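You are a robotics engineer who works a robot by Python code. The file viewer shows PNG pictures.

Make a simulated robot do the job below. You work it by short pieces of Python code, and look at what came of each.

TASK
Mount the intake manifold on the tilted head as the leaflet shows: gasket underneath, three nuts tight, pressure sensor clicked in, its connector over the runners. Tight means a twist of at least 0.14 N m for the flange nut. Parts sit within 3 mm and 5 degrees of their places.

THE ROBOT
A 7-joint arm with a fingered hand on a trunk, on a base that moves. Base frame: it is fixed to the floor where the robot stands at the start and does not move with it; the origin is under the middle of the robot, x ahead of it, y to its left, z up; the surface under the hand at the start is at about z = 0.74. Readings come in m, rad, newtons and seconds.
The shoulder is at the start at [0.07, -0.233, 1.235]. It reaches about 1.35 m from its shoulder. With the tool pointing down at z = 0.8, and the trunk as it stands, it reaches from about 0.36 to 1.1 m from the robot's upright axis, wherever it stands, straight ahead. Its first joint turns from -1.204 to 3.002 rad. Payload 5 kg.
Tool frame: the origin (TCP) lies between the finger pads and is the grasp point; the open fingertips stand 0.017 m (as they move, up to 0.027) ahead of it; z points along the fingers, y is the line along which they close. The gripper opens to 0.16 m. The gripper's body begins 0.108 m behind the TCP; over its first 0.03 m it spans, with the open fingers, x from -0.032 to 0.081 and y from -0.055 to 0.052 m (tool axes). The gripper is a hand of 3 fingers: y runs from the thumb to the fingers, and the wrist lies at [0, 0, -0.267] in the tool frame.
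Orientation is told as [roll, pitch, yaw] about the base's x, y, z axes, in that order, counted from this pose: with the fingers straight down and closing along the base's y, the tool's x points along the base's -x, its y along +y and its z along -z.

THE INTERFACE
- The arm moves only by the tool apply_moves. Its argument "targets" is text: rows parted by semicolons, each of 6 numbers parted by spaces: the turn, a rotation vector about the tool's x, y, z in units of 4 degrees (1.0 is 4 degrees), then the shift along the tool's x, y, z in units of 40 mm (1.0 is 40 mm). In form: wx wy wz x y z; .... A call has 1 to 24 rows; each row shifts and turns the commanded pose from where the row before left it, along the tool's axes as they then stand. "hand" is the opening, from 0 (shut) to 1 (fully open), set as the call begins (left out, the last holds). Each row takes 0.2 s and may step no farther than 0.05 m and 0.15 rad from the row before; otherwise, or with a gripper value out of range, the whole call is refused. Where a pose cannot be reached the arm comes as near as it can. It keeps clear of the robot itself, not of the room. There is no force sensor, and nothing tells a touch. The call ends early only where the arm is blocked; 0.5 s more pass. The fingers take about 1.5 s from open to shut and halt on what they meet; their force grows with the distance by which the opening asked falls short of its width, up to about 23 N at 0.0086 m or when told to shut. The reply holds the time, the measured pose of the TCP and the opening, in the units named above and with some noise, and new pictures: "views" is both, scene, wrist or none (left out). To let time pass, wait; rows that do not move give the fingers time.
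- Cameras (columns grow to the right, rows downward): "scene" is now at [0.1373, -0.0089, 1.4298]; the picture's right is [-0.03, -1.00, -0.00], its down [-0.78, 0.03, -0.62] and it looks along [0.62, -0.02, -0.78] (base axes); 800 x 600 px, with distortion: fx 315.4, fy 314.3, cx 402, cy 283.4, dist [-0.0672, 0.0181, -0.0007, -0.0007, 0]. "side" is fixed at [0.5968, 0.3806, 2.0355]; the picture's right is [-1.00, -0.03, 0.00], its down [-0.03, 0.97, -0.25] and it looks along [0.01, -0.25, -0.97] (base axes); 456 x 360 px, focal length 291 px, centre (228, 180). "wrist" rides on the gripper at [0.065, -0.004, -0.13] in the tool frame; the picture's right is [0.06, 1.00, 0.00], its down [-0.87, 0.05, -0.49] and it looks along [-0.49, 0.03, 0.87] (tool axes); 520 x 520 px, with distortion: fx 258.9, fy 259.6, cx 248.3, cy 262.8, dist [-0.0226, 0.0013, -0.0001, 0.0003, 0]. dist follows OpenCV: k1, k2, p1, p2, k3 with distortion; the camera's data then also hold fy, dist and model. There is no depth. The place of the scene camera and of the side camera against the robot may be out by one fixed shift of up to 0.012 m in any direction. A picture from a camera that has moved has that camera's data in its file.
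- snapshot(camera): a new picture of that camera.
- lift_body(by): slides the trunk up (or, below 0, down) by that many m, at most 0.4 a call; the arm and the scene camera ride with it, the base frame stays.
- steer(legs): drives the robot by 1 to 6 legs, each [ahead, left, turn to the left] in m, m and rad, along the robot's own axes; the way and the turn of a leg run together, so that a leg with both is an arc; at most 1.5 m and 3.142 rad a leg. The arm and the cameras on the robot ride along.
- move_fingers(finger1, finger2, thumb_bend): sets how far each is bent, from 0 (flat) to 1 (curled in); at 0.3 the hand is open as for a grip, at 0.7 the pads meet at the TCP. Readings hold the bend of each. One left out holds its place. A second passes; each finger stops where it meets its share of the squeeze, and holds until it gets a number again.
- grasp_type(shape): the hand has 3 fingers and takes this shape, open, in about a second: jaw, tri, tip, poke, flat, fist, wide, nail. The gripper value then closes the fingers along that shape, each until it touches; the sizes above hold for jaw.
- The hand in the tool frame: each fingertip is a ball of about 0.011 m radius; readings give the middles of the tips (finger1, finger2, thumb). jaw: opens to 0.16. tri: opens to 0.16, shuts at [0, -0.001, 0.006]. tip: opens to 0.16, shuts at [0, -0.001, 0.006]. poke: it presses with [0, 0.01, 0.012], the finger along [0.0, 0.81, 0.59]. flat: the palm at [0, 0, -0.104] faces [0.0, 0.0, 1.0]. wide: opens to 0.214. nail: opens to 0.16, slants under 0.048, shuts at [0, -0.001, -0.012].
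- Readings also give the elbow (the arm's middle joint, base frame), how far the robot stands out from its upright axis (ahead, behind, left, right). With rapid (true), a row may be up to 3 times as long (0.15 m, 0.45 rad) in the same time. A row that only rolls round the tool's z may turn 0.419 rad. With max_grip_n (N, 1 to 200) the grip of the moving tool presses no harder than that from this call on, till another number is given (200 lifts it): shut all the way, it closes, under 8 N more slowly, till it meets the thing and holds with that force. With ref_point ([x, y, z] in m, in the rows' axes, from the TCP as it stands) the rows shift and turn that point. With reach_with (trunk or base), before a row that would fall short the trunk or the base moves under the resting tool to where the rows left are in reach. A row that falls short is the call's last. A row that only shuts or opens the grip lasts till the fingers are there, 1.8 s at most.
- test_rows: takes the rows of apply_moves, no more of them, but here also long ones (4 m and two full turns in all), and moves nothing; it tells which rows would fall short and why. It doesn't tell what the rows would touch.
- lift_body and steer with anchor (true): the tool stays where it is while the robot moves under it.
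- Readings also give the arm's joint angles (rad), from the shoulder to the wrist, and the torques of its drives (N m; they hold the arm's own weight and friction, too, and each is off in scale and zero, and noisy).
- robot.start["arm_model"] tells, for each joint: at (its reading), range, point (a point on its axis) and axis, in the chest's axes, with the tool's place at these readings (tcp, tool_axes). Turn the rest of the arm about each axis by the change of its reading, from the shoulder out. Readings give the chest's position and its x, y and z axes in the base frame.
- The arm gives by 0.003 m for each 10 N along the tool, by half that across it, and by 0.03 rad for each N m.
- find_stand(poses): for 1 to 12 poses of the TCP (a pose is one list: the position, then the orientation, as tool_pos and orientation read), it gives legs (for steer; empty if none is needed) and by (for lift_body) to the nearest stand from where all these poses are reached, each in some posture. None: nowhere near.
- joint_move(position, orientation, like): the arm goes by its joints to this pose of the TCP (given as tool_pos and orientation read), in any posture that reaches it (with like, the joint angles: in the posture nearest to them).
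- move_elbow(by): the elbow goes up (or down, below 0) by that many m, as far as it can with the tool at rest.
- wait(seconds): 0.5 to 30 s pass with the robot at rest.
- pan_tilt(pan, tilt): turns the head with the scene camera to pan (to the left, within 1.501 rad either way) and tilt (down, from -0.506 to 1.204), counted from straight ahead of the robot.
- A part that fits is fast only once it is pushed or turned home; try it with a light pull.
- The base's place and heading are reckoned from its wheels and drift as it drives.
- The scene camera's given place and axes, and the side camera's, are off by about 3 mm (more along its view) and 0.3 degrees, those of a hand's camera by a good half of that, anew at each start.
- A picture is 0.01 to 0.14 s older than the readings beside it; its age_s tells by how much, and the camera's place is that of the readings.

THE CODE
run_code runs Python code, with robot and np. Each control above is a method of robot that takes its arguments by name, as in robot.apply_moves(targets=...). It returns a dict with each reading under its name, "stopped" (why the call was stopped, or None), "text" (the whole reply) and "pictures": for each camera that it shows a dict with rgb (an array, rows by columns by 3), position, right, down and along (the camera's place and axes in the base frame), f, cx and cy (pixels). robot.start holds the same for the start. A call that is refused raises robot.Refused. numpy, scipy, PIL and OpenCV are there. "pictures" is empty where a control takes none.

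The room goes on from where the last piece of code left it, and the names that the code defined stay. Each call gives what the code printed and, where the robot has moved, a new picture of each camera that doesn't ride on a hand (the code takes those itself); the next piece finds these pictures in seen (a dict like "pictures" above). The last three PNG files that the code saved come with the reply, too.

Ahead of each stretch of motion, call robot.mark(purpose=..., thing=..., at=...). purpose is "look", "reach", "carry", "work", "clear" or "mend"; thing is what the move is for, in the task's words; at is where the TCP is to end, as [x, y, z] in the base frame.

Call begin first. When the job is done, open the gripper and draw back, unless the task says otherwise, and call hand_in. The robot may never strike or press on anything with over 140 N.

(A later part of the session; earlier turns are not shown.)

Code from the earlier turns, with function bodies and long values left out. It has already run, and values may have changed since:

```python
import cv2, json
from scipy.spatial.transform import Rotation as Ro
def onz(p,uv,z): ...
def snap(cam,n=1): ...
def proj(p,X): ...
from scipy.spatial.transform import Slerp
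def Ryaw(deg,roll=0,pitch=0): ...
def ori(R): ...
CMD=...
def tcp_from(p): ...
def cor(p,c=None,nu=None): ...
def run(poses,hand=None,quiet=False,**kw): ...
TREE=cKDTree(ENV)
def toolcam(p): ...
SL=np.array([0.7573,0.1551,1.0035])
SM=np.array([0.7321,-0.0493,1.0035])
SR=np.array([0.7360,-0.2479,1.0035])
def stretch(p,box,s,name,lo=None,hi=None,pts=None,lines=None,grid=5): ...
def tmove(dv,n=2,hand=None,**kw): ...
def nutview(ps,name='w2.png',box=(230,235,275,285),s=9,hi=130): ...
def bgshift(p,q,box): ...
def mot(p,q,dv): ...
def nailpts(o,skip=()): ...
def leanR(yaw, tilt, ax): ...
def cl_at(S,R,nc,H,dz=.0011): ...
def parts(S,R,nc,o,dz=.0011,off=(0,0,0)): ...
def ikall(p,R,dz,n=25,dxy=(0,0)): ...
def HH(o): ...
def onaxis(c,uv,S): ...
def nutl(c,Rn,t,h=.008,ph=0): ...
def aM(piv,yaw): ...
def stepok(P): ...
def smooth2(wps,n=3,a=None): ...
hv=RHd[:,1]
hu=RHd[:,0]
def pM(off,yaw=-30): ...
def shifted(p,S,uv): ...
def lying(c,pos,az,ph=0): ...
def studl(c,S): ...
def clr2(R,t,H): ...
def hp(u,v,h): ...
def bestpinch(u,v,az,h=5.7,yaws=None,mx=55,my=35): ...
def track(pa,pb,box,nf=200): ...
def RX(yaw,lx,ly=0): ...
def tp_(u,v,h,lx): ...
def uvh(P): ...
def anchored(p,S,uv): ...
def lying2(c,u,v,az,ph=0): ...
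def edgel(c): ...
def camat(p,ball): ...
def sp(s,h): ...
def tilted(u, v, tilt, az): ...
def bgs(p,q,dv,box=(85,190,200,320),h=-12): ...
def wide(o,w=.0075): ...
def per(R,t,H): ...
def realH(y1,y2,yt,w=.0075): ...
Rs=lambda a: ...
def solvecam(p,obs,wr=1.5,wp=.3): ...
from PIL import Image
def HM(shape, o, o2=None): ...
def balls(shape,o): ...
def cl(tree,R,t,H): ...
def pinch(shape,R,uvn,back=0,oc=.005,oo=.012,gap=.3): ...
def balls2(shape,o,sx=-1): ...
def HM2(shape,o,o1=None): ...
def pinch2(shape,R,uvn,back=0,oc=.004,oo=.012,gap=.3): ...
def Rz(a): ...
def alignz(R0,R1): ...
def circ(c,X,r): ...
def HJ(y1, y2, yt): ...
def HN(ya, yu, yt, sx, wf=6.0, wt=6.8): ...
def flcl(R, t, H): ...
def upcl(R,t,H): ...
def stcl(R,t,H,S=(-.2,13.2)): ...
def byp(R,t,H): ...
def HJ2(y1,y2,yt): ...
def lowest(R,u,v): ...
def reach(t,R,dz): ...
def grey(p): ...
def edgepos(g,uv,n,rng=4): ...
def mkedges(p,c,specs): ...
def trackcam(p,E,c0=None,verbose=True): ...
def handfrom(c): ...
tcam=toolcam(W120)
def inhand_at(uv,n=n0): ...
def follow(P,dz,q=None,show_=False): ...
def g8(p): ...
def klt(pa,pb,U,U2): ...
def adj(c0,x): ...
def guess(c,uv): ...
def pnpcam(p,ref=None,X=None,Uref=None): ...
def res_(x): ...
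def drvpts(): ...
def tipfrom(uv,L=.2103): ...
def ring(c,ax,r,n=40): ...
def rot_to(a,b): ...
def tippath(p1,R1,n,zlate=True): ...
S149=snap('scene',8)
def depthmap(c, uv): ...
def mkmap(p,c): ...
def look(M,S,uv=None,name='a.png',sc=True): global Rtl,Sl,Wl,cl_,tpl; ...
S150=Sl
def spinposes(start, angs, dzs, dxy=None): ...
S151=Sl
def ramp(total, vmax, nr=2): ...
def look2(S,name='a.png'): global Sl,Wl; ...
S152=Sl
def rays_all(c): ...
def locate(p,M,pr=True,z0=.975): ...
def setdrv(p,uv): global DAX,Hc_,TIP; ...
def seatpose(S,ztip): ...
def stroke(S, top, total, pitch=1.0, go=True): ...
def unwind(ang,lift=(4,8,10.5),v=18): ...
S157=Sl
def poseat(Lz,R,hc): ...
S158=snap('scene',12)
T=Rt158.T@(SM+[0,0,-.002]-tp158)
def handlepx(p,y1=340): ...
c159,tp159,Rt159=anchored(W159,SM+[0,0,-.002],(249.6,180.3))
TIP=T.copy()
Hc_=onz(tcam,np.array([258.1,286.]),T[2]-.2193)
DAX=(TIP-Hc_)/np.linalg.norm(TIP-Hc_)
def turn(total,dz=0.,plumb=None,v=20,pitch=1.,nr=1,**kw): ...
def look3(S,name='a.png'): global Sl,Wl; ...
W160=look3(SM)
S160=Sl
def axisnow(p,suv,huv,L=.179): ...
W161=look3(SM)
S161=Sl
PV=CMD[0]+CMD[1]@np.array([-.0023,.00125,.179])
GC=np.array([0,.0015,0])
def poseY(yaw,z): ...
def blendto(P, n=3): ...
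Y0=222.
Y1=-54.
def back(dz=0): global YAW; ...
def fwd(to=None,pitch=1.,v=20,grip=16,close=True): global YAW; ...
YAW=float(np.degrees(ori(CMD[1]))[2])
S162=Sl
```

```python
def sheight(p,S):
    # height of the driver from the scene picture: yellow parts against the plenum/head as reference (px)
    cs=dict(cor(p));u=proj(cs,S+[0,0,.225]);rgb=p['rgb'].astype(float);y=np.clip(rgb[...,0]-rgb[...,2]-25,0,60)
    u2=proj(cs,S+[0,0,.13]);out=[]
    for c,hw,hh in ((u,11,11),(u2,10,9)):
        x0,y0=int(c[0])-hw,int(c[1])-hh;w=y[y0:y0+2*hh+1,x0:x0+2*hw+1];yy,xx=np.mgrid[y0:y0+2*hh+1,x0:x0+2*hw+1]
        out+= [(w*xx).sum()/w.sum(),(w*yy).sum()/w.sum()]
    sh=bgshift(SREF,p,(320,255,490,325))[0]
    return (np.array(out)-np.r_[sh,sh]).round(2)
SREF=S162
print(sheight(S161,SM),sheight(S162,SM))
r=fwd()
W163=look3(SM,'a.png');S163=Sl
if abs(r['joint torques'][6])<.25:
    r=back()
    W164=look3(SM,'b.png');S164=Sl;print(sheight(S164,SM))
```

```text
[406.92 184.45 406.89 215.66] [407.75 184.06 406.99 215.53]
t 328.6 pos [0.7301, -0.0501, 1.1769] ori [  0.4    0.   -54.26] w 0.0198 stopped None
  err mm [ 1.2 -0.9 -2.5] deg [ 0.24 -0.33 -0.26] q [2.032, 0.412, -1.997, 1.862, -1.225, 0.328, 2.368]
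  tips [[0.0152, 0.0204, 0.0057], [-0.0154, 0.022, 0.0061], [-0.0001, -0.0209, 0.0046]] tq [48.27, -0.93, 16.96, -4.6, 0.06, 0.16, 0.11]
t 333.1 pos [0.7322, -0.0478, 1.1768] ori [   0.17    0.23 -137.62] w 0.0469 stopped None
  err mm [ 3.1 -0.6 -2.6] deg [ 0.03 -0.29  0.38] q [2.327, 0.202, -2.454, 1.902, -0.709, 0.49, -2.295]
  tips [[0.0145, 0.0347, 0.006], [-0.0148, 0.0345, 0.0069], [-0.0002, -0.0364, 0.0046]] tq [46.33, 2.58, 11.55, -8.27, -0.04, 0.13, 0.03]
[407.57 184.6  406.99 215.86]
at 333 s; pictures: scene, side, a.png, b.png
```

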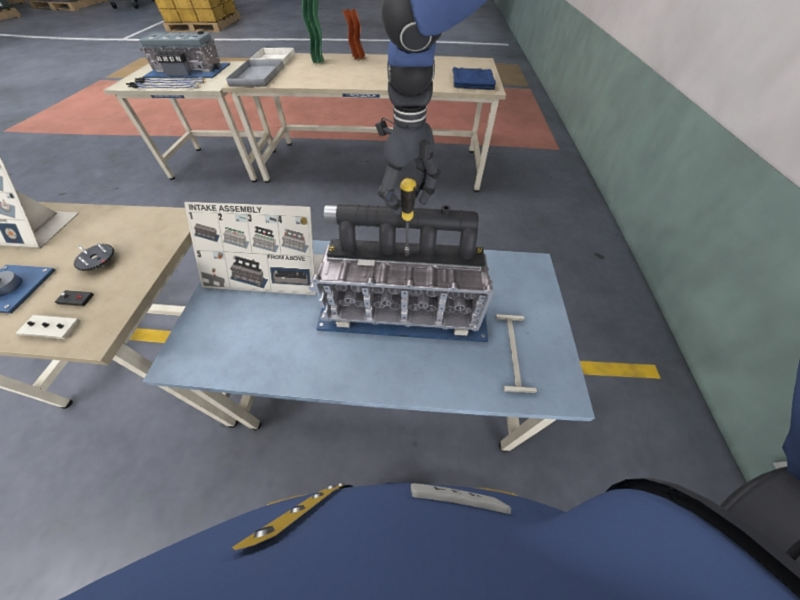

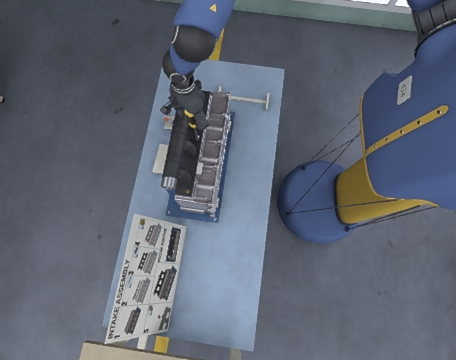

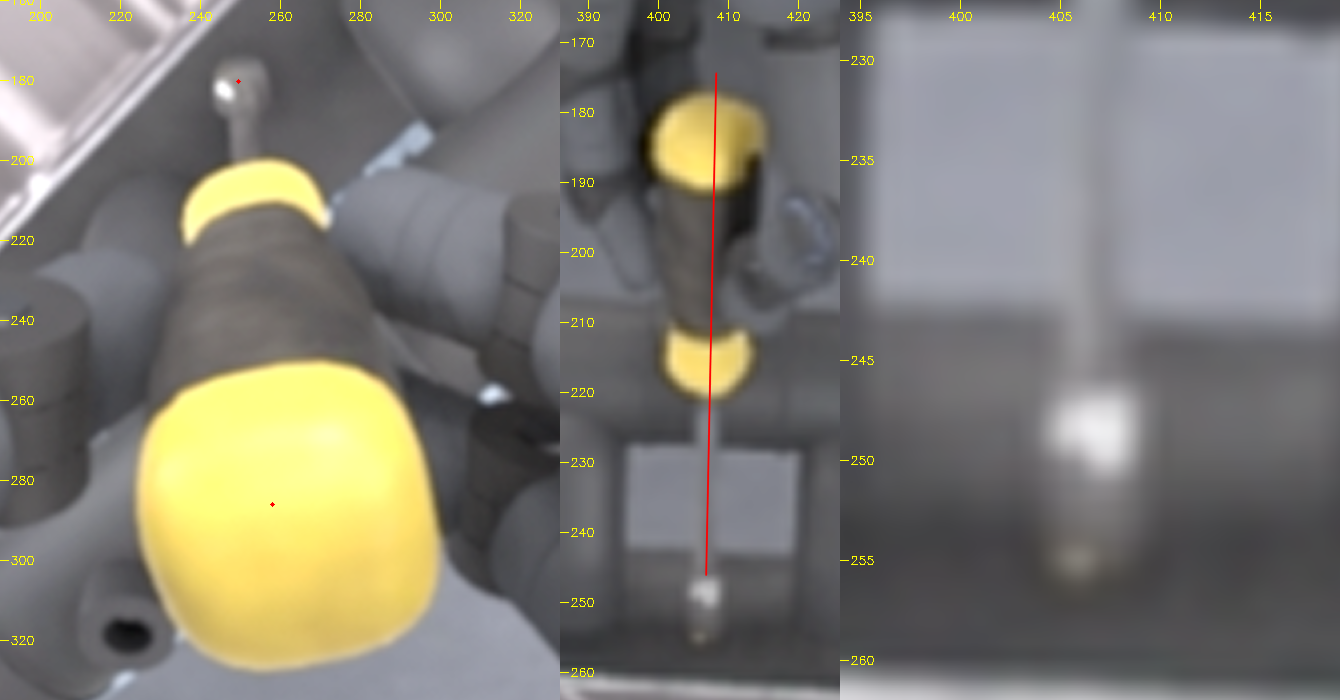

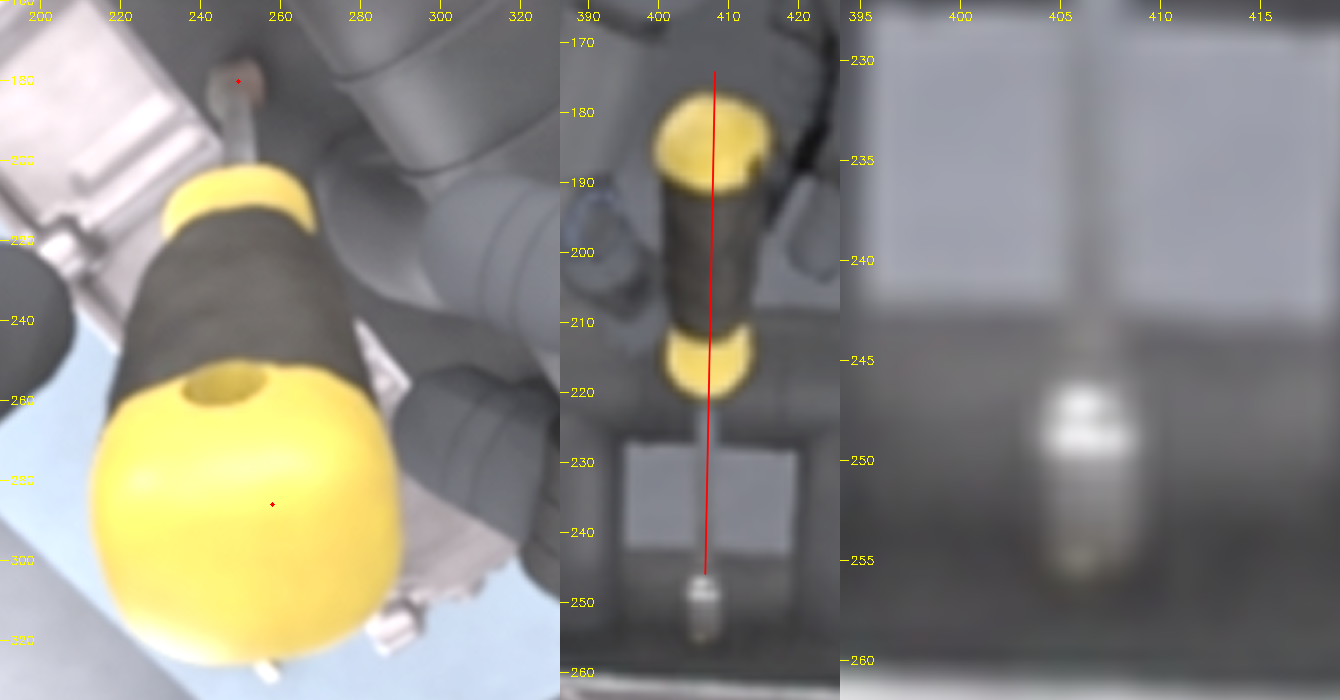

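```python
for n,p in (('149',S149),('150',S150),('151',S151),('152',S152),('157',S157),('158',S158),('160',S160),('162',S162),('164',S164)): print(n,sheight(p,SM))
cs=dict(cor(S164));print('px per mm',(proj(cs,SM+[0,0,.13])-proj(cs,SM+[0,0,.131])),(proj(cs,SM+[0,0,.225])-proj(cs,SM+[0,0,.226])))
for k in range(2):
    r=fwd()
    if abs(r['joint torques'][6])>.25 or r['stopped']: break
    r=back();W165=look3(SM,'b.png');print(sheight(Sl,SM))
S165=Sl
```

```text
149 [409.16 179.74 406.92 212.35]
150 [409.32 182.05 407.35 214.39]
151 [407.75 183.82 407.19 215.17]
152 [408.78 183.48 408.27 215.22]
157 [406.24 182.32 407.19 215.64]
158 [409.91 184.53 408.32 215.93]
160 [406.04 185.18 406.45 216.32]
162 [407.75 184.06 406.99 215.53]
164 [407.57 184.6  406.99 215.86]
px per mm [-0.0064  0.3291] [-0.0077  0.402 ]
t 337.8 pos [0.731, -0.0512, 1.175] ori [  0.52   0.   -54.43] w 0.0226 stopped None
  err mm [ 2.1 -2.  -3.7] deg [ 0.3  -0.42 -0.43] q [2.021, 0.415, -1.984, 1.862, -1.236, 0.319, 2.368]
  tips [[0.0151, 0.0218, 0.0064], [-0.0148, 0.0198, 0.0061], [-0.0003, -0.0232, 0.0049]] tq [48.68, -0.95, 17.8, -4.4, -0.03, 0.34, 0.07]
t 342.2 pos [0.7297, -0.0487, 1.1746] ori [   0.17    0.34 -137.68] w 0.0467 stopped None
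  err mm [ 0.6 -1.5 -4.1] deg [ 0.1  -0.37  0.32] q [2.313, 0.216, -2.433, 1.904, -0.731, 0.478, -2.302]
  tips [[0.0154, 0.0352, 0.0061], [-0.0155, 0.034, 0.0069], [-0.0002, -0.0364, 0.0051]] tq [46.22, 1.76, 12.05, -7.73, 0.04, 0.25, 0.13]
[407.78 184.82 407.11 216.13]
t 347.2 pos [0.7323, -0.0513, 1.1733] ori [  0.34   0.11 -53.97] w 0.0209 stopped None
  err mm [ 3.4 -2.1 -4.6] deg [ 0.29 -0.21  0.03] q [2.012, 0.417, -1.974, 1.859, -1.246, 0.316, 2.356]
  tips [[0.0151, 0.0222, 0.0053], [-0.0147, 0.0202, 0.0059], [-0.0002, -0.0194, 0.0042]] tq [49.63, -1.37, 18.39, -4.1, 0.08, 0.16, 0.08]
t 352.4 pos [0.7316, -0.0488, 1.1721] ori [  -0.06    0.06 -138.37] w 0.0478 stopped None
  err mm [ 2.5 -1.6 -5.8] deg [ 0.08 -0.   -0.37] q [2.295, 0.227, -2.416, 1.899, -0.759, 0.475, -2.304]
  tips [[0.015, 0.0349, 0.0058], [-0.0143, 0.0352, 0.0066], [0.0005, -0.0362, 0.0044]] tq [47.11, 1.08, 12.62, -7.79, 0.08, 0.07, 0.11]
[407.54 185.15 407.14 216.41]
at 352 s; pictures: scene, side, b.png
```

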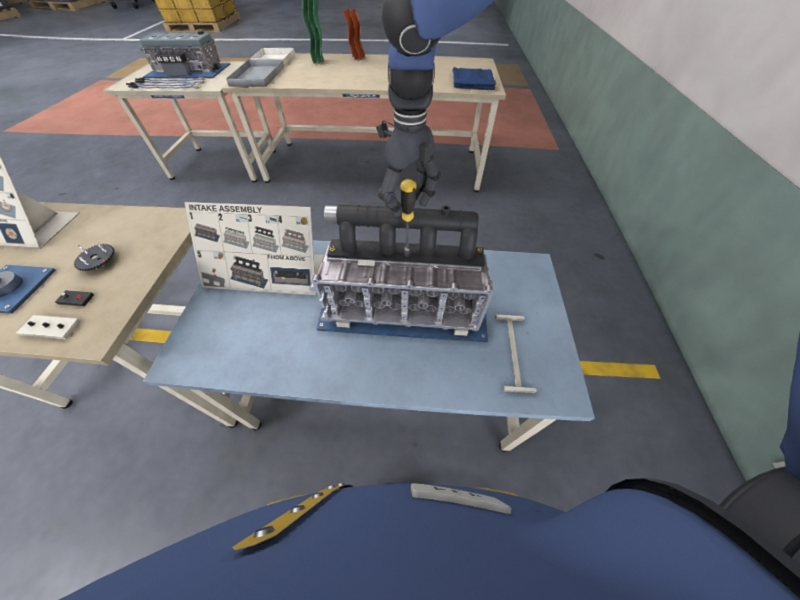

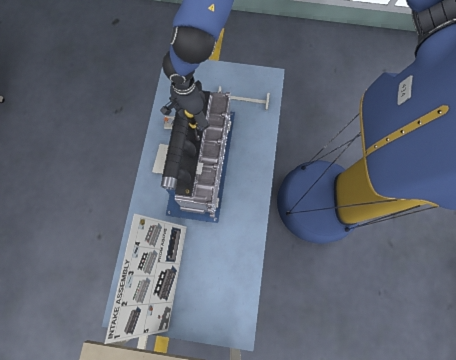

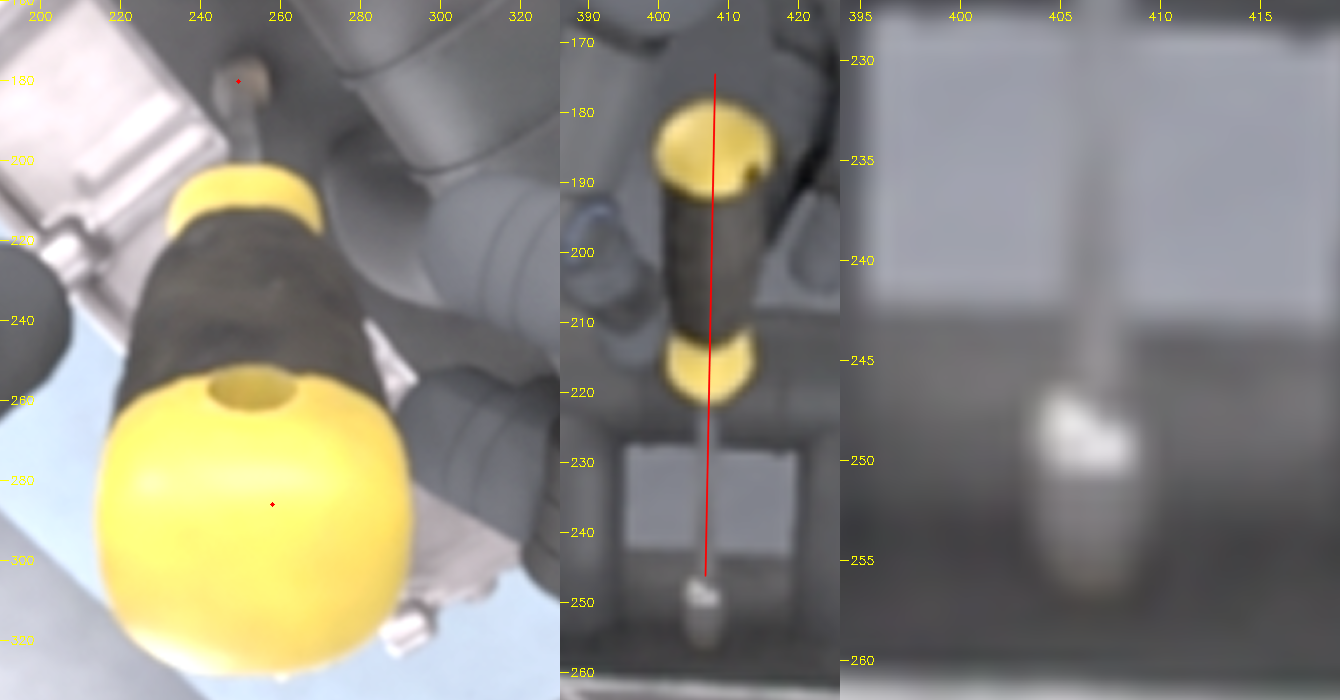

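```python
def creep(steps,thr=.22,grip=16,first=True):
    for i,s in enumerate(steps):
        r=fwd(to=YAW-s,close=(first and i==0),grip=grip,v=20)
        e=np.degrees((ori(CMD[1])[2]-r['orientation'][2]+np.pi)%(2*np.pi)-np.pi)
        if abs(r['joint torques'][6])>thr or r['stopped']: return True
    return False
hit=creep([138,69,69])
W166=look3(SM,'a.png');S166=Sl;print(hit,YAW,sheight(Sl,SM))
```

```text
t 356.2 pos [0.7336, -0.0515, 1.1727] ori [-0.06 -0.11 83.88] w 0.0219 stopped None
  err mm [ 2.  -3.  -4.8] deg [ 0.11 -0.07 -0.12] q [2.042, 0.401, -2.023, 1.857, -1.204, 0.339, -0.044]
  tips [[0.0153, 0.0222, 0.006], [-0.0148, 0.0213, 0.0054], [0.0004, -0.0219, 0.0049]] tq [51.12, -0.32, 18.99, -5.73, 0.06, 0.04, 0.08]
t 357.5 pos [0.7304, -0.0526, 1.1751] ori [ 0.11 -0.46 14.78] w 0.0221 stopped None
  err mm [-0.1 -2.8 -2.2] deg [ 0.23 -0.41 -0.22] q [2.007, 0.419, -1.967, 1.862, -1.253, 0.309, 1.155]
  tips [[0.0153, 0.0222, 0.006], [-0.0148, 0.0213, 0.0054], [0.0004, -0.0219, 0.0049]] tq [50.64, -0.99, 18.81, -5.44, -0.05, 0.04, -0.01]
t 358.8 pos [0.7311, -0.0514, 1.1723] ori [  0.17  -0.23 -54.26] w 0.022 stopped None
  err mm [ 2.2 -2.2 -4.8] deg [-0.08 -0.27 -0.26] q [2.018, 0.412, -1.984, 1.864, -1.239, 0.316, 2.368]
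  tips [[0.0153, 0.0222, 0.006], [-0.0148, 0.0213, 0.0054], [0.0004, -0.0219, 0.0049]] tq [49.16, 0.1, 17.89, -4.22, -0.09, 0.32, -0.1]
False -54.0 [407.2  184.93 406.99 216.33]
at 359 s; pictures: scene, side, a.png
```

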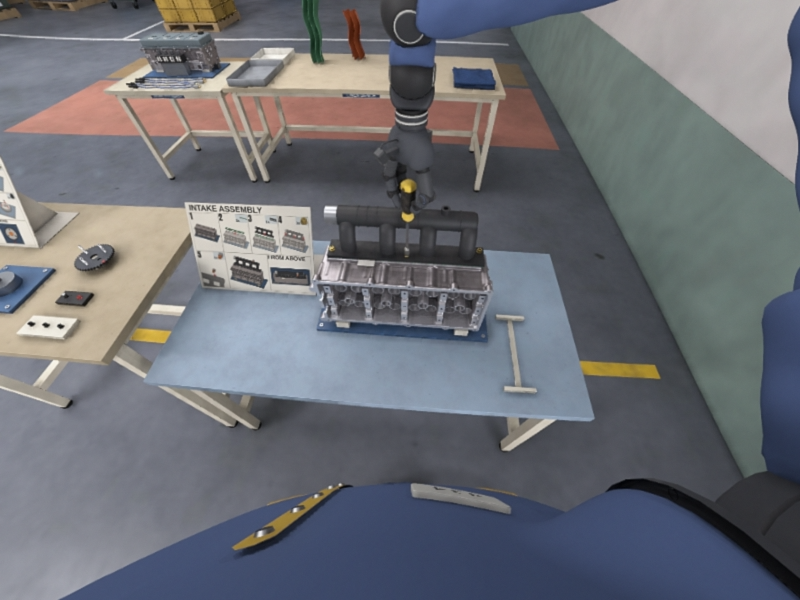

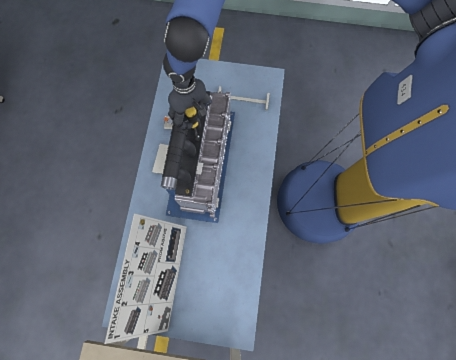

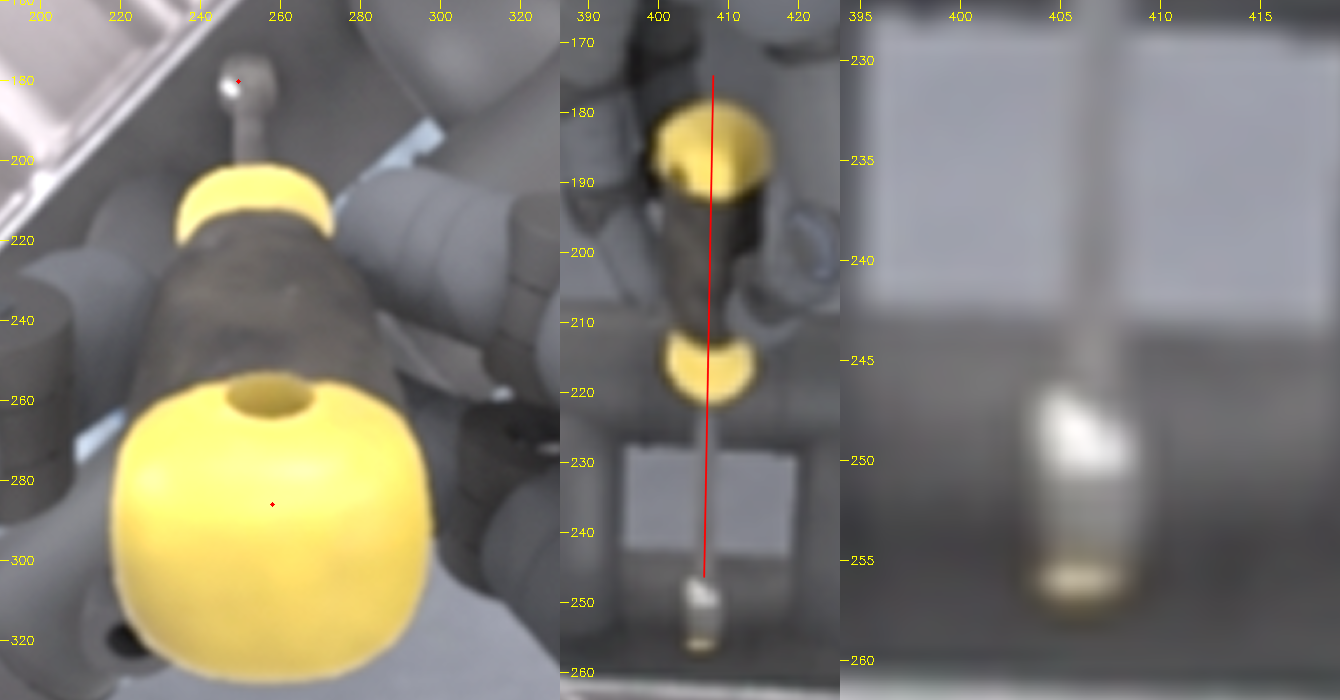

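```python
r=run([tuple(CMD)],hand=.034/.16)
W167=look3(SM,'a.png');S167=Sl;print(sheight(Sl,SM))
```

```text
t 359.9 pos [0.7298, -0.0518, 1.1739] ori [  0.17  -0.23 -54.2 ] w 0.0329 stopped None
  err mm [ 0.9 -2.6 -3.2] deg [-0.08 -0.27 -0.2 ] q [2.019, 0.414, -1.984, 1.864, -1.241, 0.318, 2.365]
  tips [[0.0148, 0.0283, 0.006], [-0.0144, 0.0275, 0.0053], [-0.0001, -0.0292, 0.0044]] tq [49.65, -0.74, 17.52, -4.8, 0.15, 0.2, 0.03]
[406.82 185.28 406.88 216.65]
at 360 s; pictures: scene, side, a.png
```

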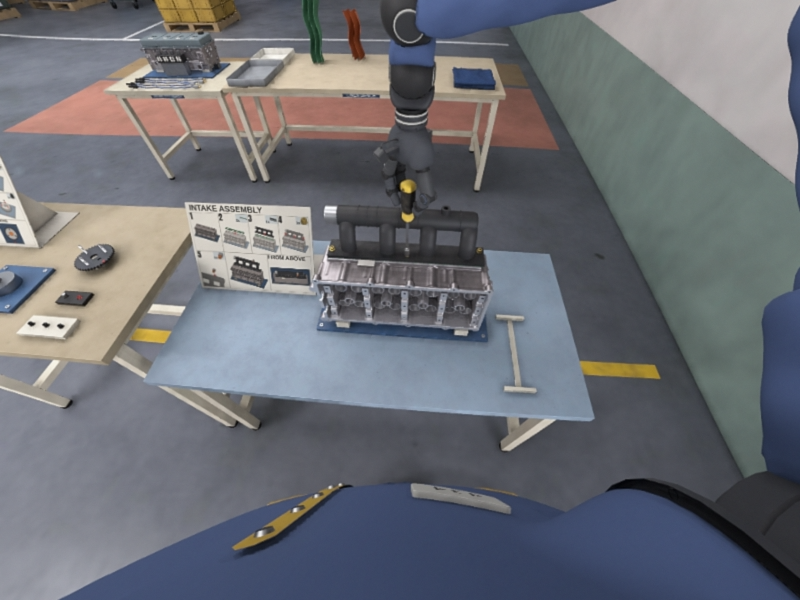

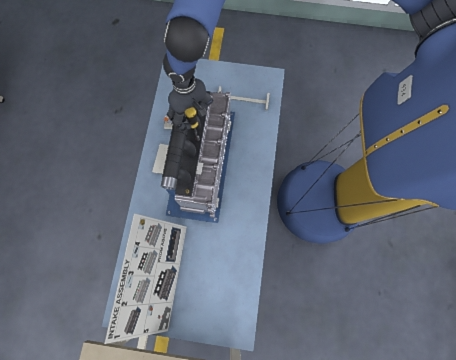

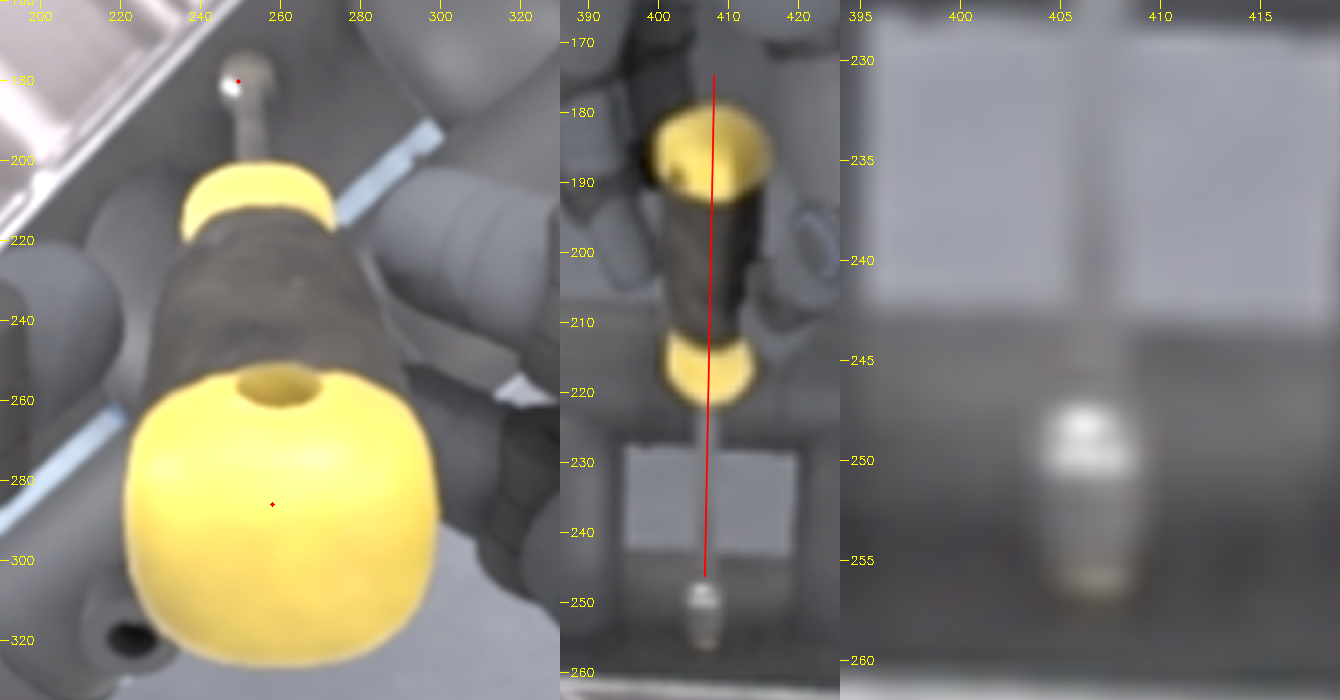

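```python
r=back()
W168=look3(SM,'b.png');print(sheight(Sl,SM))
def fwd(to=None,pitch=1.,v=20,grip=16,close=True,press=1.0):
    global YAW
    to=Y1 if to is None else to;A=ramp(YAW-to,v,1);z=CMD[0][2]-(press*1e-3 if close else 0)
    P=([tuple(CMD)] if close else [])+blendto([poseY(YAW-g,z-g/360*pitch*1e-3) for g in A]);r=run(P,hand=0 if close else None,max_grip_n=grip,rapid=True);YAW=to;return r
hit=creep([69,69,69,69])
W169=look3(SM,'a.png');S169=Sl;print(hit,YAW,sheight(Sl,SM))
```

```text
t 363.8 pos [0.731, -0.0507, 1.1729] ori [   0.17    0.29 -137.91] w 0.0469 stopped None
  err mm [ 1.9 -3.5 -4.2] deg [ 0.06 -0.33  0.09] q [2.3, 0.225, -2.419, 1.902, -0.756, 0.473, -2.307]
  tips [[0.0157, 0.035, 0.0062], [-0.0151, 0.0337, 0.0067], [0.0, -0.0354, 0.0049]] tq [47.37, 2.03, 12.96, -8.17, 0.2, 0.18, 0.19]
[407.61 185.3  407.08 216.63]
t 366.3 pos [0.7326, -0.0488, 1.1715] ori [ -0.34   0.17 152.92] w 0.0211 stopped None
  err mm [ 1.8 -1.8 -4.4] deg [ 0.23 -0.31 -0.08] q [2.105, 0.372, -2.11, 1.873, -1.11, 0.368, -1.216]
  tips [[0.0157, 0.0224, 0.0055], [-0.0154, 0.0195, 0.0063], [-0.0002, -0.0211, 0.0034]] tq [50.38, -0.71, 17.18, -6.17, -0.05, 0.23, 0.07]
t 367.8 pos [0.7333, -0.0511, 1.1709] ori [-0.17 -0.11 84.11] w 0.0169 stopped None
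  err mm [ 1.7 -2.6 -4.9] deg [ 0.1  -0.18  0.11] q [2.023, 0.408, -1.991, 1.855, -1.234, 0.325, -0.051]
  tips [[0.0154, 0.0208, 0.0072], [-0.0149, 0.0131, 0.0036], [0.0004, -0.0153, 0.0026]] tq [48.71, 0.01, 17.63, -5.38, 0.0, 0.23, 0.2]
t 369.5 pos [0.7328, -0.0526, 1.1721] ori [-0.06 -0.46 15.41] w 0.0168 stopped None
  err mm [ 2.3 -2.8 -3.5] deg [ 0.06 -0.46  0.41] q [2.03, 0.41, -2.002, 1.864, -1.222, 0.321, 1.15]
  tips [[0.0154, 0.0208, 0.0072], [-0.0149, 0.0131, 0.0036], [0.0004, -0.0153, 0.0026]] tq [47.56, -0.99, 16.58, -5.15, -0.21, 0.57, 0.45]
True 15.0 [408.48 186.53 407.23 218.14]
at 369 s; pictures: scene, side, b.png, a.png
```

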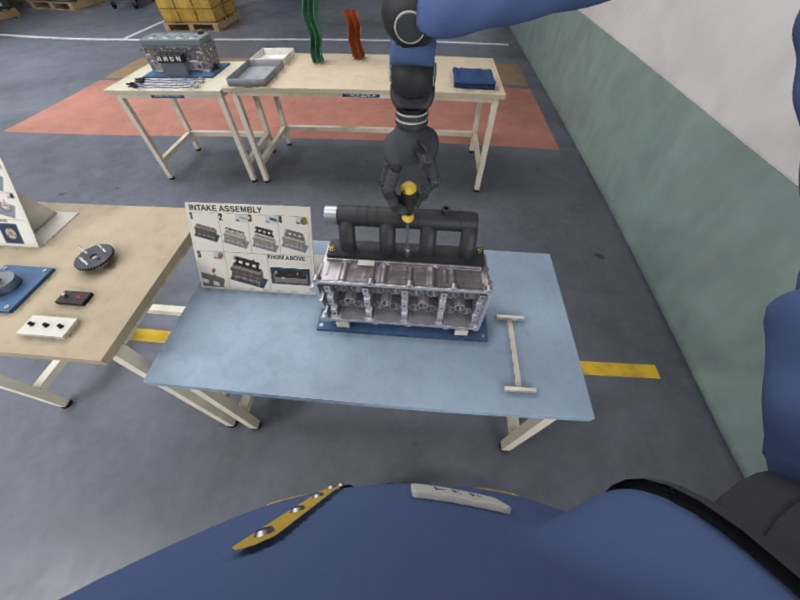

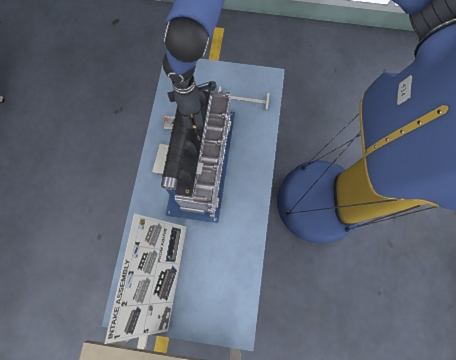

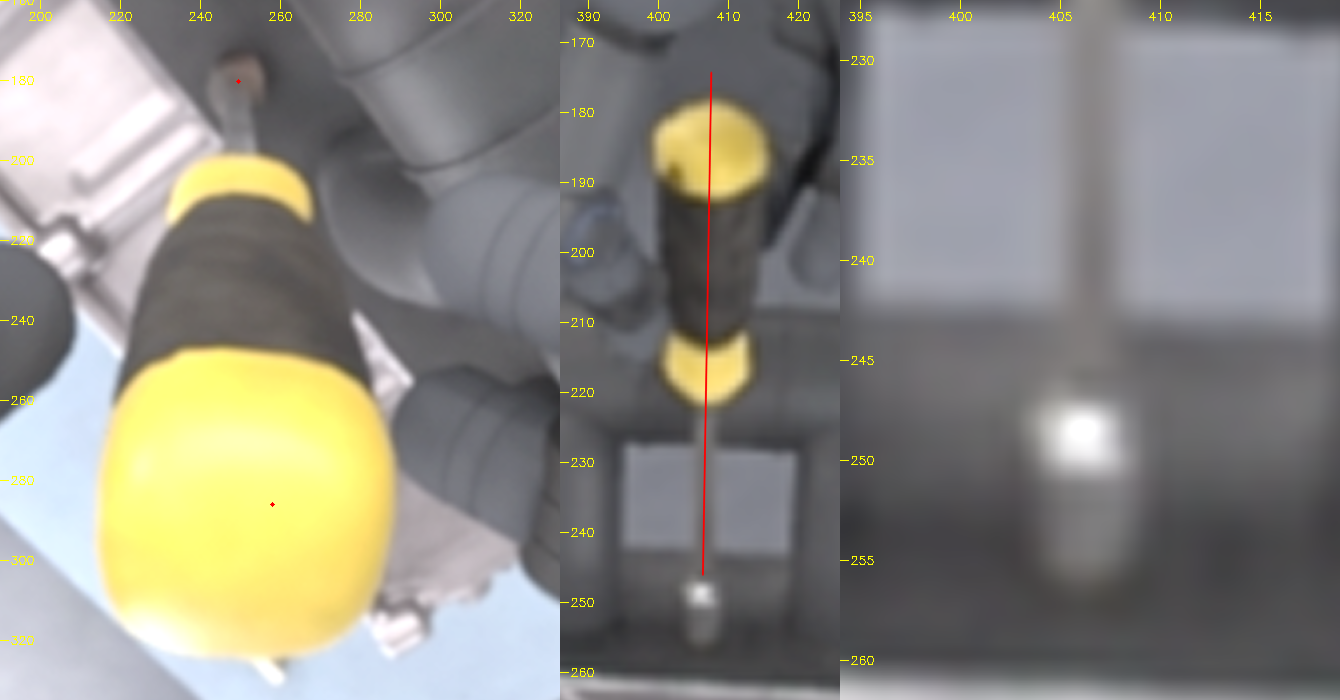

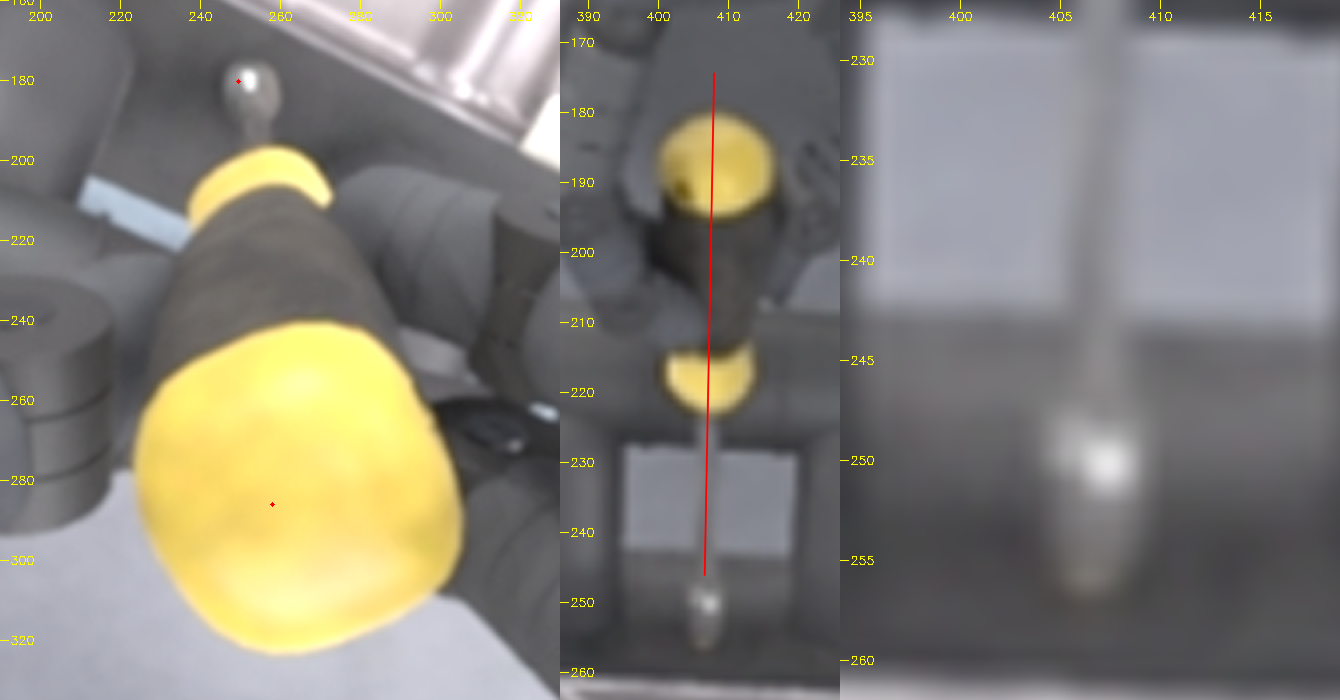

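```python
for i in range(2):
    r=robot.wait(seconds=.5);LAST=r;print(r['joint torques'],r['orientation'],r['joint angles'][6],r['fingertips'])
W170=snap('wrist',6)
T_,H_=axisnow(W170,(252.7,181.5),(265,281),.1765)
stretch(W170,(190,160,330,335),5,'a.png',lo=0,hi=230,grid=20,pts=[(252.7,181.5),(265,281)])
```

```text
[48.65, -0.14, 16.83, -3.98, -0.2, 0.54, 0.49] [-0.001, -0.008, 0.271] 1.15 [[0.0154, 0.0208, 0.0072], [-0.0149, 0.0131, 0.0036], [0.0004, -0.0153, 0.0026]]
[47.99, -0.85, 16.62, -4.45, -0.14, 0.48, 0.49] [-0.001, -0.008, 0.271] 1.15 [[0.0154, 0.0208, 0.0072], [-0.0149, 0.0131, 0.0036], [0.0004, -0.0153, 0.0026]]
sock [ -1.3   4.7 176.5] handle [  6.5   6.2 -42.8] lean deg xy [-2.48 -0.07]
at 370 s; pictures: scene, side, a.png
```

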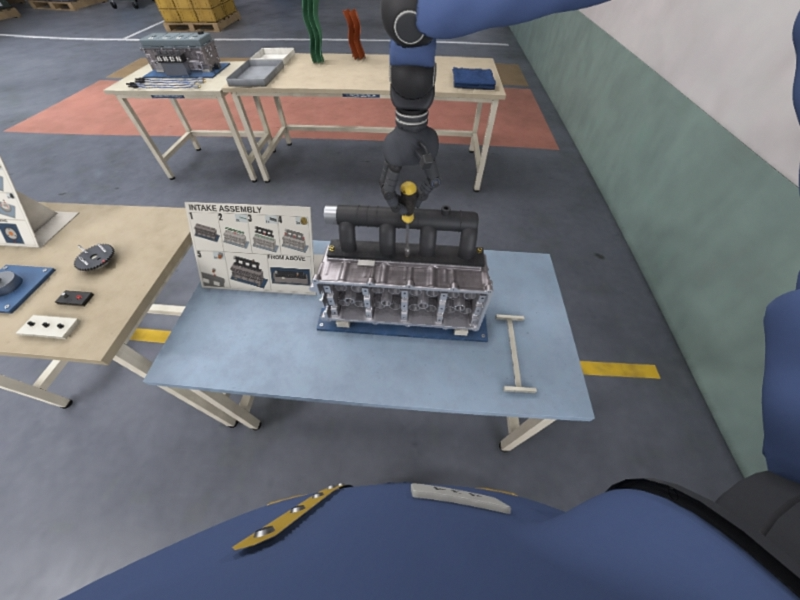

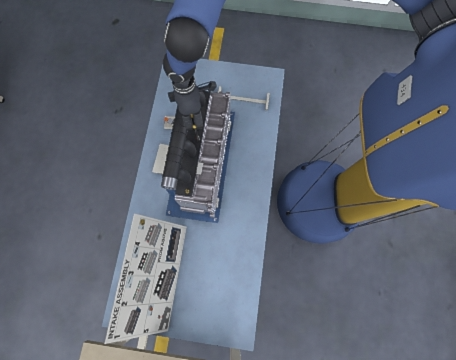

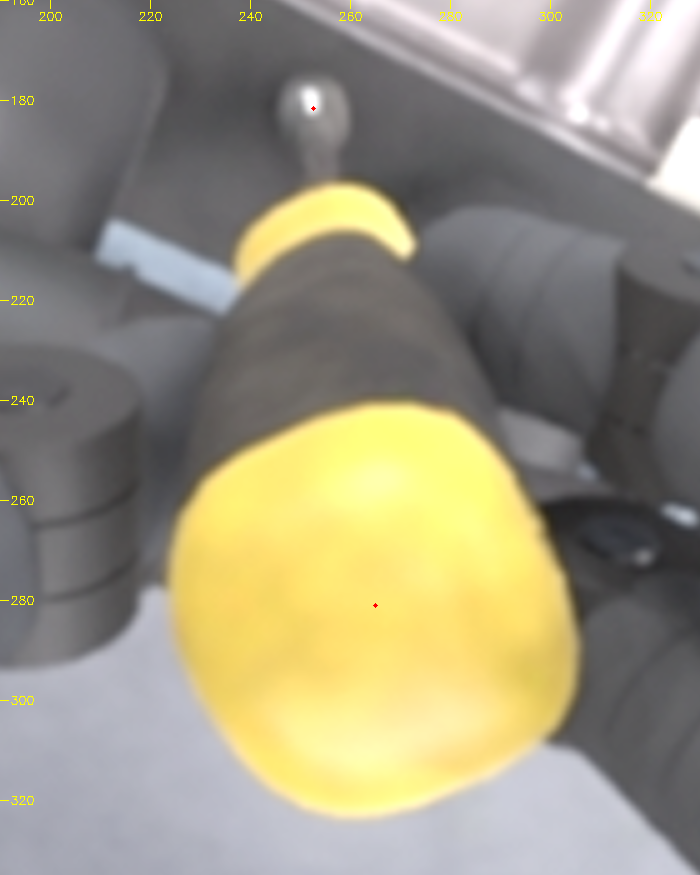

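```python
robot.mark(purpose='reach',thing='nut driver, squared in the fingers',at=[float(x) for x in CMD[0]])
p,R=poseY(YAW+4,CMD[0][2]+.0005)
r=run([(p+[.003,0,0],Ryaw(YAW+3)),(p+[.006,0,0],R)])
z=CMD[0][2];PV[:2]+=[0.0,0.0015]
P=[tuple(CMD)]+[(poseY(YAW+g,z)[0]+[d,0,0],Ryaw(YAW+g)) for g,d in ((11,.003),(19,.001),(25,0))]
r=run(P,hand=.044/.16);YAW+=25
W171=look3(SM,'a.png');print(sheight(Sl,SM))
qn=np.array(LAST['joint angles'])
for S in (SM,SL,SR):
    for yw in (222,84,-54):
        P=[(S+[-.002,.001,.18],Ryaw(y)) for y in np.linspace(YAW,yw,30)];o=follow(P,.2);print(S,yw,o[-1][0].round(2),round(o[-1][1],4),round(o[-1][2],3))
```

```text
t 371.2 pos [0.7391, -0.0528, 1.1726] ori [ 0.29 -0.23 19.19] w 0.0164 stopped None
  err mm [ 2.5 -3.  -3.5] deg [ 0.35 -0.12  0.19] q [2.04, 0.403, -2.021, 1.845, -1.206, 0.34, 1.073]
  tips [[0.0154, 0.0208, 0.0072], [-0.0149, 0.0131, 0.0036], [0.0004, -0.0153, 0.0026]] tq [50.96, -0.1, 18.04, -5.49, 0.0, -0.07, 0.19]
t 373.3 pos [0.7332, -0.0486, 1.1728] ori [-0.23 -0.29 40.05] w 0.0443 stopped None
  err mm [ 2.1 -0.6 -3.3] deg [ 0.01 -0.37  0.05] q [2.063, 0.391, -2.051, 1.862, -1.173, 0.344, 0.733]
  tips [[0.0153, 0.0328, 0.0058], [-0.0146, 0.0321, 0.007], [-0.0002, -0.034, 0.0047]] tq [49.14, 0.06, 17.22, -4.92, 0.03, 0.21, 0.11]
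[408.77 185.4  408.32 217.34]
[ 0.7321 -0.0493  1.0035] 222 [ 2.13  0.36 -2.13  1.86 -1.1   0.4  -2.43] 0.0 0.293
[ 0.7321 -0.0493  1.0035] 84 [ 2.11  0.37 -2.11  1.86 -1.12  0.39 -0.03] 0.0 0.293
[ 0.7321 -0.0493  1.0035] -54 [ 2.1   0.38 -2.09  1.85 -1.14  0.38  2.37] 0.0 0.293
[0.7573 0.1551 1.0035] 222 [ 2.08  0.02 -2.09  1.58 -1.06  0.51 -2.32] 0.0 0.294
[0.7573 0.1551 1.0035] 84 [ 2.07  0.03 -2.06  1.57 -1.1   0.49  0.07] 0.0 0.294
[0.7573 0.1551 1.0035] -54 [ 2.04  0.04 -2.03  1.57 -1.14  0.47  2.46] 0.0 0.294
[ 0.736  -0.2479  1.0035] 222 [ 2.18  0.66 -2.23  1.91 -1.17  0.36 -2.72] 0.0 0.291
[ 0.736  -0.2479  1.0035] 84 [ 2.16  0.67 -2.2   1.9  -1.2   0.35 -0.31] 0.0 0.291
[ 0.736  -0.2479  1.0035] -54 [ 2.15  0.68 -2.19  1.9  -1.21  0.35  2.09] 0.0 0.291
at 373 s; pictures: scene, side, a.png
```

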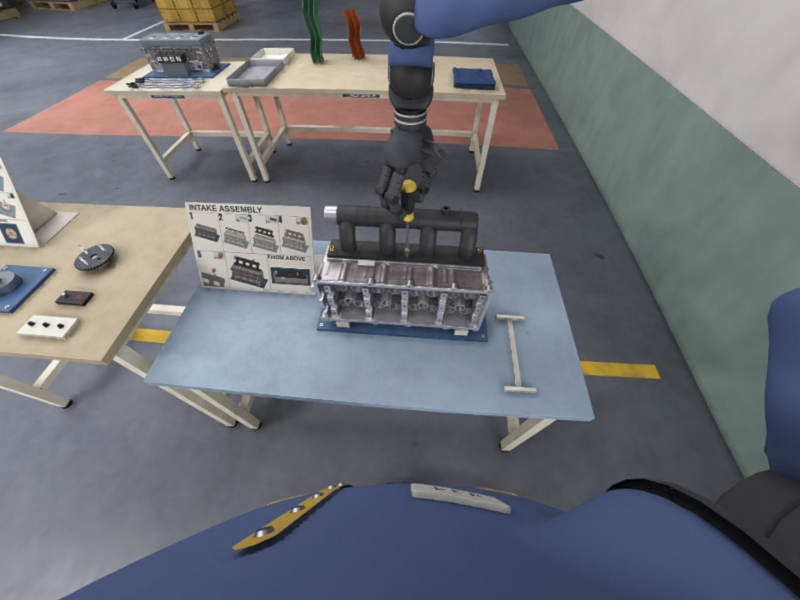

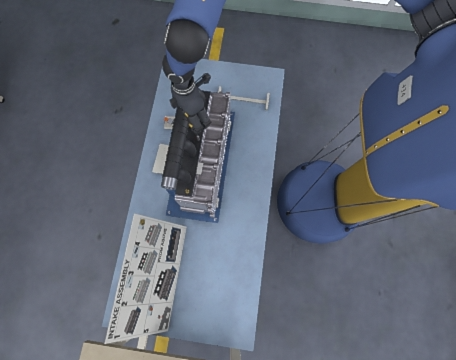

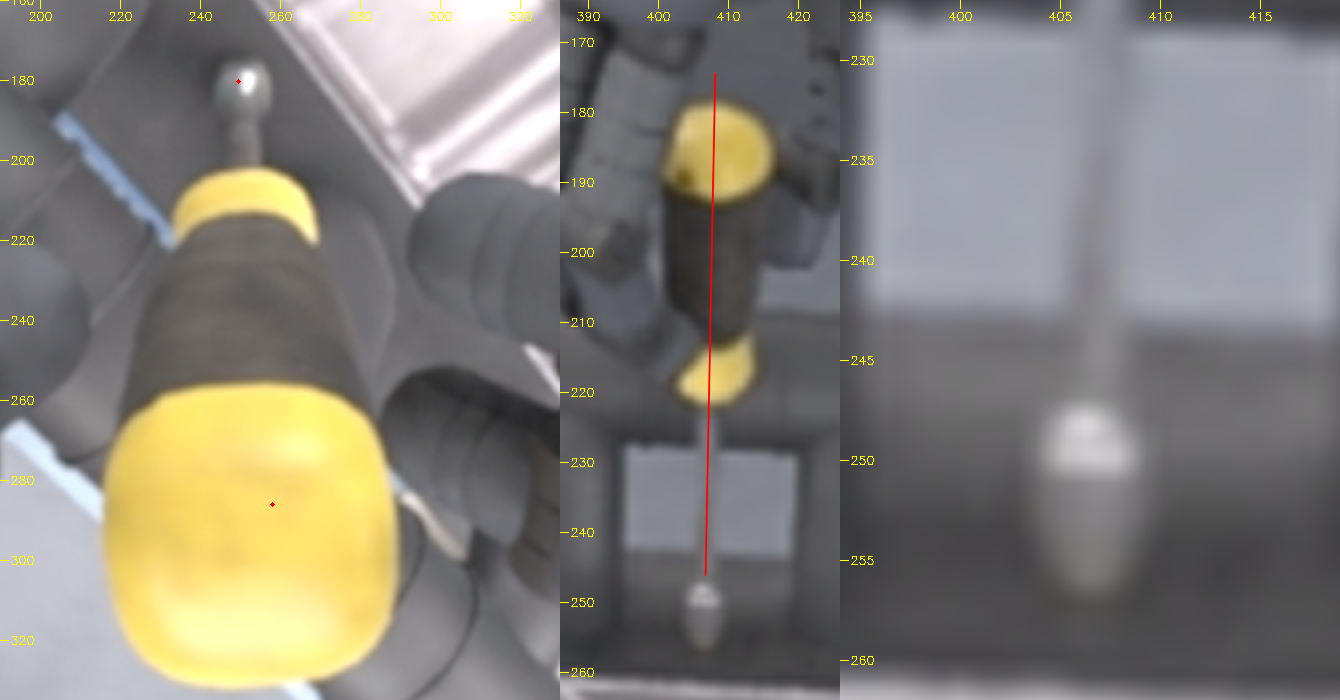

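```python
LZ=.177
zs=np.arange(.170,-.045,-.008);rad=np.where(zs>.155,.0075,np.where(zs>.06,.004,.016))
HD=np.c_[np.zeros(len(zs)),np.zeros(len(zs)),zs,rad,np.arange(len(zs))]
OFF7=np.array([PV[0]-SM[0],PV[1]-SM[1],CMD[0][2]-LZ-(SM[2]-.007)]);print(OFF7*1e3)
def tipat(X,yaw): R=Ryaw(yaw);return (np.array(X)+OFF7-R@np.array([0,.0015,LZ]),R)
Zv=np.array([0,0,1.])
hovL=tipat(SL+Zv*.017+hv*.019,222)
p0=CMD[0].copy()
wps=[(p0+Zv*.022,Ryaw(40)),tipat(SM+Zv*.03+hv*.026-hu*.015,70),tipat(SM+Zv*.034+hv*.04-hu*.06,110),tipat(SL+Zv*.034+hv*.04+hu*.045,180),hovL]
P=smooth2(wps,22)
print(len(P),[round(cl(TREE,R_,p_,HD)[0]) for p_,R_ in P])
print([round((p_[2]-p0[2])*1e3) for p_,R_ in P[:6]],[round(np.degrees(ori(R_)[2])) for p_,R_ in P[:6]],[round(np.linalg.norm((p_-p0)[:2])*1e3,1) for p_,R_ in P[:6]])
```

```text
[-2.0096  2.438   2.5646]
26 [12, 24, 27, 28, 31, 32, 32, 32, 33, 35, 37, 41, 47, 52, 50, 44, 39, 37, 35, 35, 34, 33, 33, 31, 29, 28]
[9, 23, 29, 33, 36, 37] [40, 41, 47, 55, 63, 71] [np.float64(0.0), np.float64(0.1), np.float64(3.1), np.float64(12.2), np.float64(23.0), np.float64(31.2)]
at 373 s; pictures: none, as the robot has not moved
```

```python
robot.mark(purpose='carry',thing='nut driver to the left nut',at=[float(x) for x in hovL[0]])
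r=run([tuple(CMD),(p0+Zv*.004,Ryaw(40)),(p0+Zv*.013,Ryaw(40)),(p0+Zv*.02,Ryaw(40))],hand=0,max_grip_n=16)
W172=snap('wrist',3)
P=smooth2(wps[1:],20);print(len(P),[round(cl(TREE,R_,p_,HD)[0]) for p_,R_ in P])
if not r['stopped'] and r['width']>.015:
    r=run(P);YAW=222.
    W173=snap('wrist',10);S173=snap('scene',10)
    Image.fromarray(np.hstack([stretch(W,(190,140,330,345),4,None,lo=0,hi=230,grid=20) for W in (W172,W173)])).save('a.png')
    stretch(W173,(228,145,283,200),18,'b.png',lo=10,hi=220)
    Image.fromarray(cv2.resize(W173['rgb'].astype(np.uint8),None,fx=1.6,fy=1.6,interpolation=cv2.INTER_CUBIC)).save('c.png')
```

```text
t 375.4 pos [0.7331, -0.0481, 1.192] ori [-0.23 -0.29 39.99] w 0.021 stopped None
  err mm [ 2.  -0.1 -4.1] deg [ 0.01 -0.37 -0.01] q [2.082, 0.393, -2.037, 1.859, -1.194, 0.368, 0.73]
  tips [[0.0159, 0.019, 0.0059], [-0.0148, 0.0198, 0.0054], [-0.0005, -0.0234, 0.0049]] tq [49.2, -1.19, 17.38, -5.8, 0.14, 0.24, -0.01]
26 [25, 27, 28, 30, 32, 32, 32, 32, 33, 35, 38, 42, 48, 52, 49, 43, 39, 36, 35, 35, 34, 33, 33, 31, 29, 28]
t 381.6 pos [0.7368, 0.1572, 1.1955] ori [   0.34    0.4  -137.91] w 0.021 stopped None
  err mm [ 1.4 -3.6 -4.6] deg [ 0.01 -0.53  0.09] q [2.264, -0.061, -2.285, 1.674, -0.754, 0.604, -2.135]
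  tips [[0.0153, 0.0193, 0.0056], [-0.0148, 0.0198, 0.0054], [-0.0004, -0.021, 0.0046]] tq [47.67, 12.15, 11.95, -11.07, 0.15, 0.3, 0.1]
at 382 s; pictures: scene, side, a.png, b.png, c.png
```

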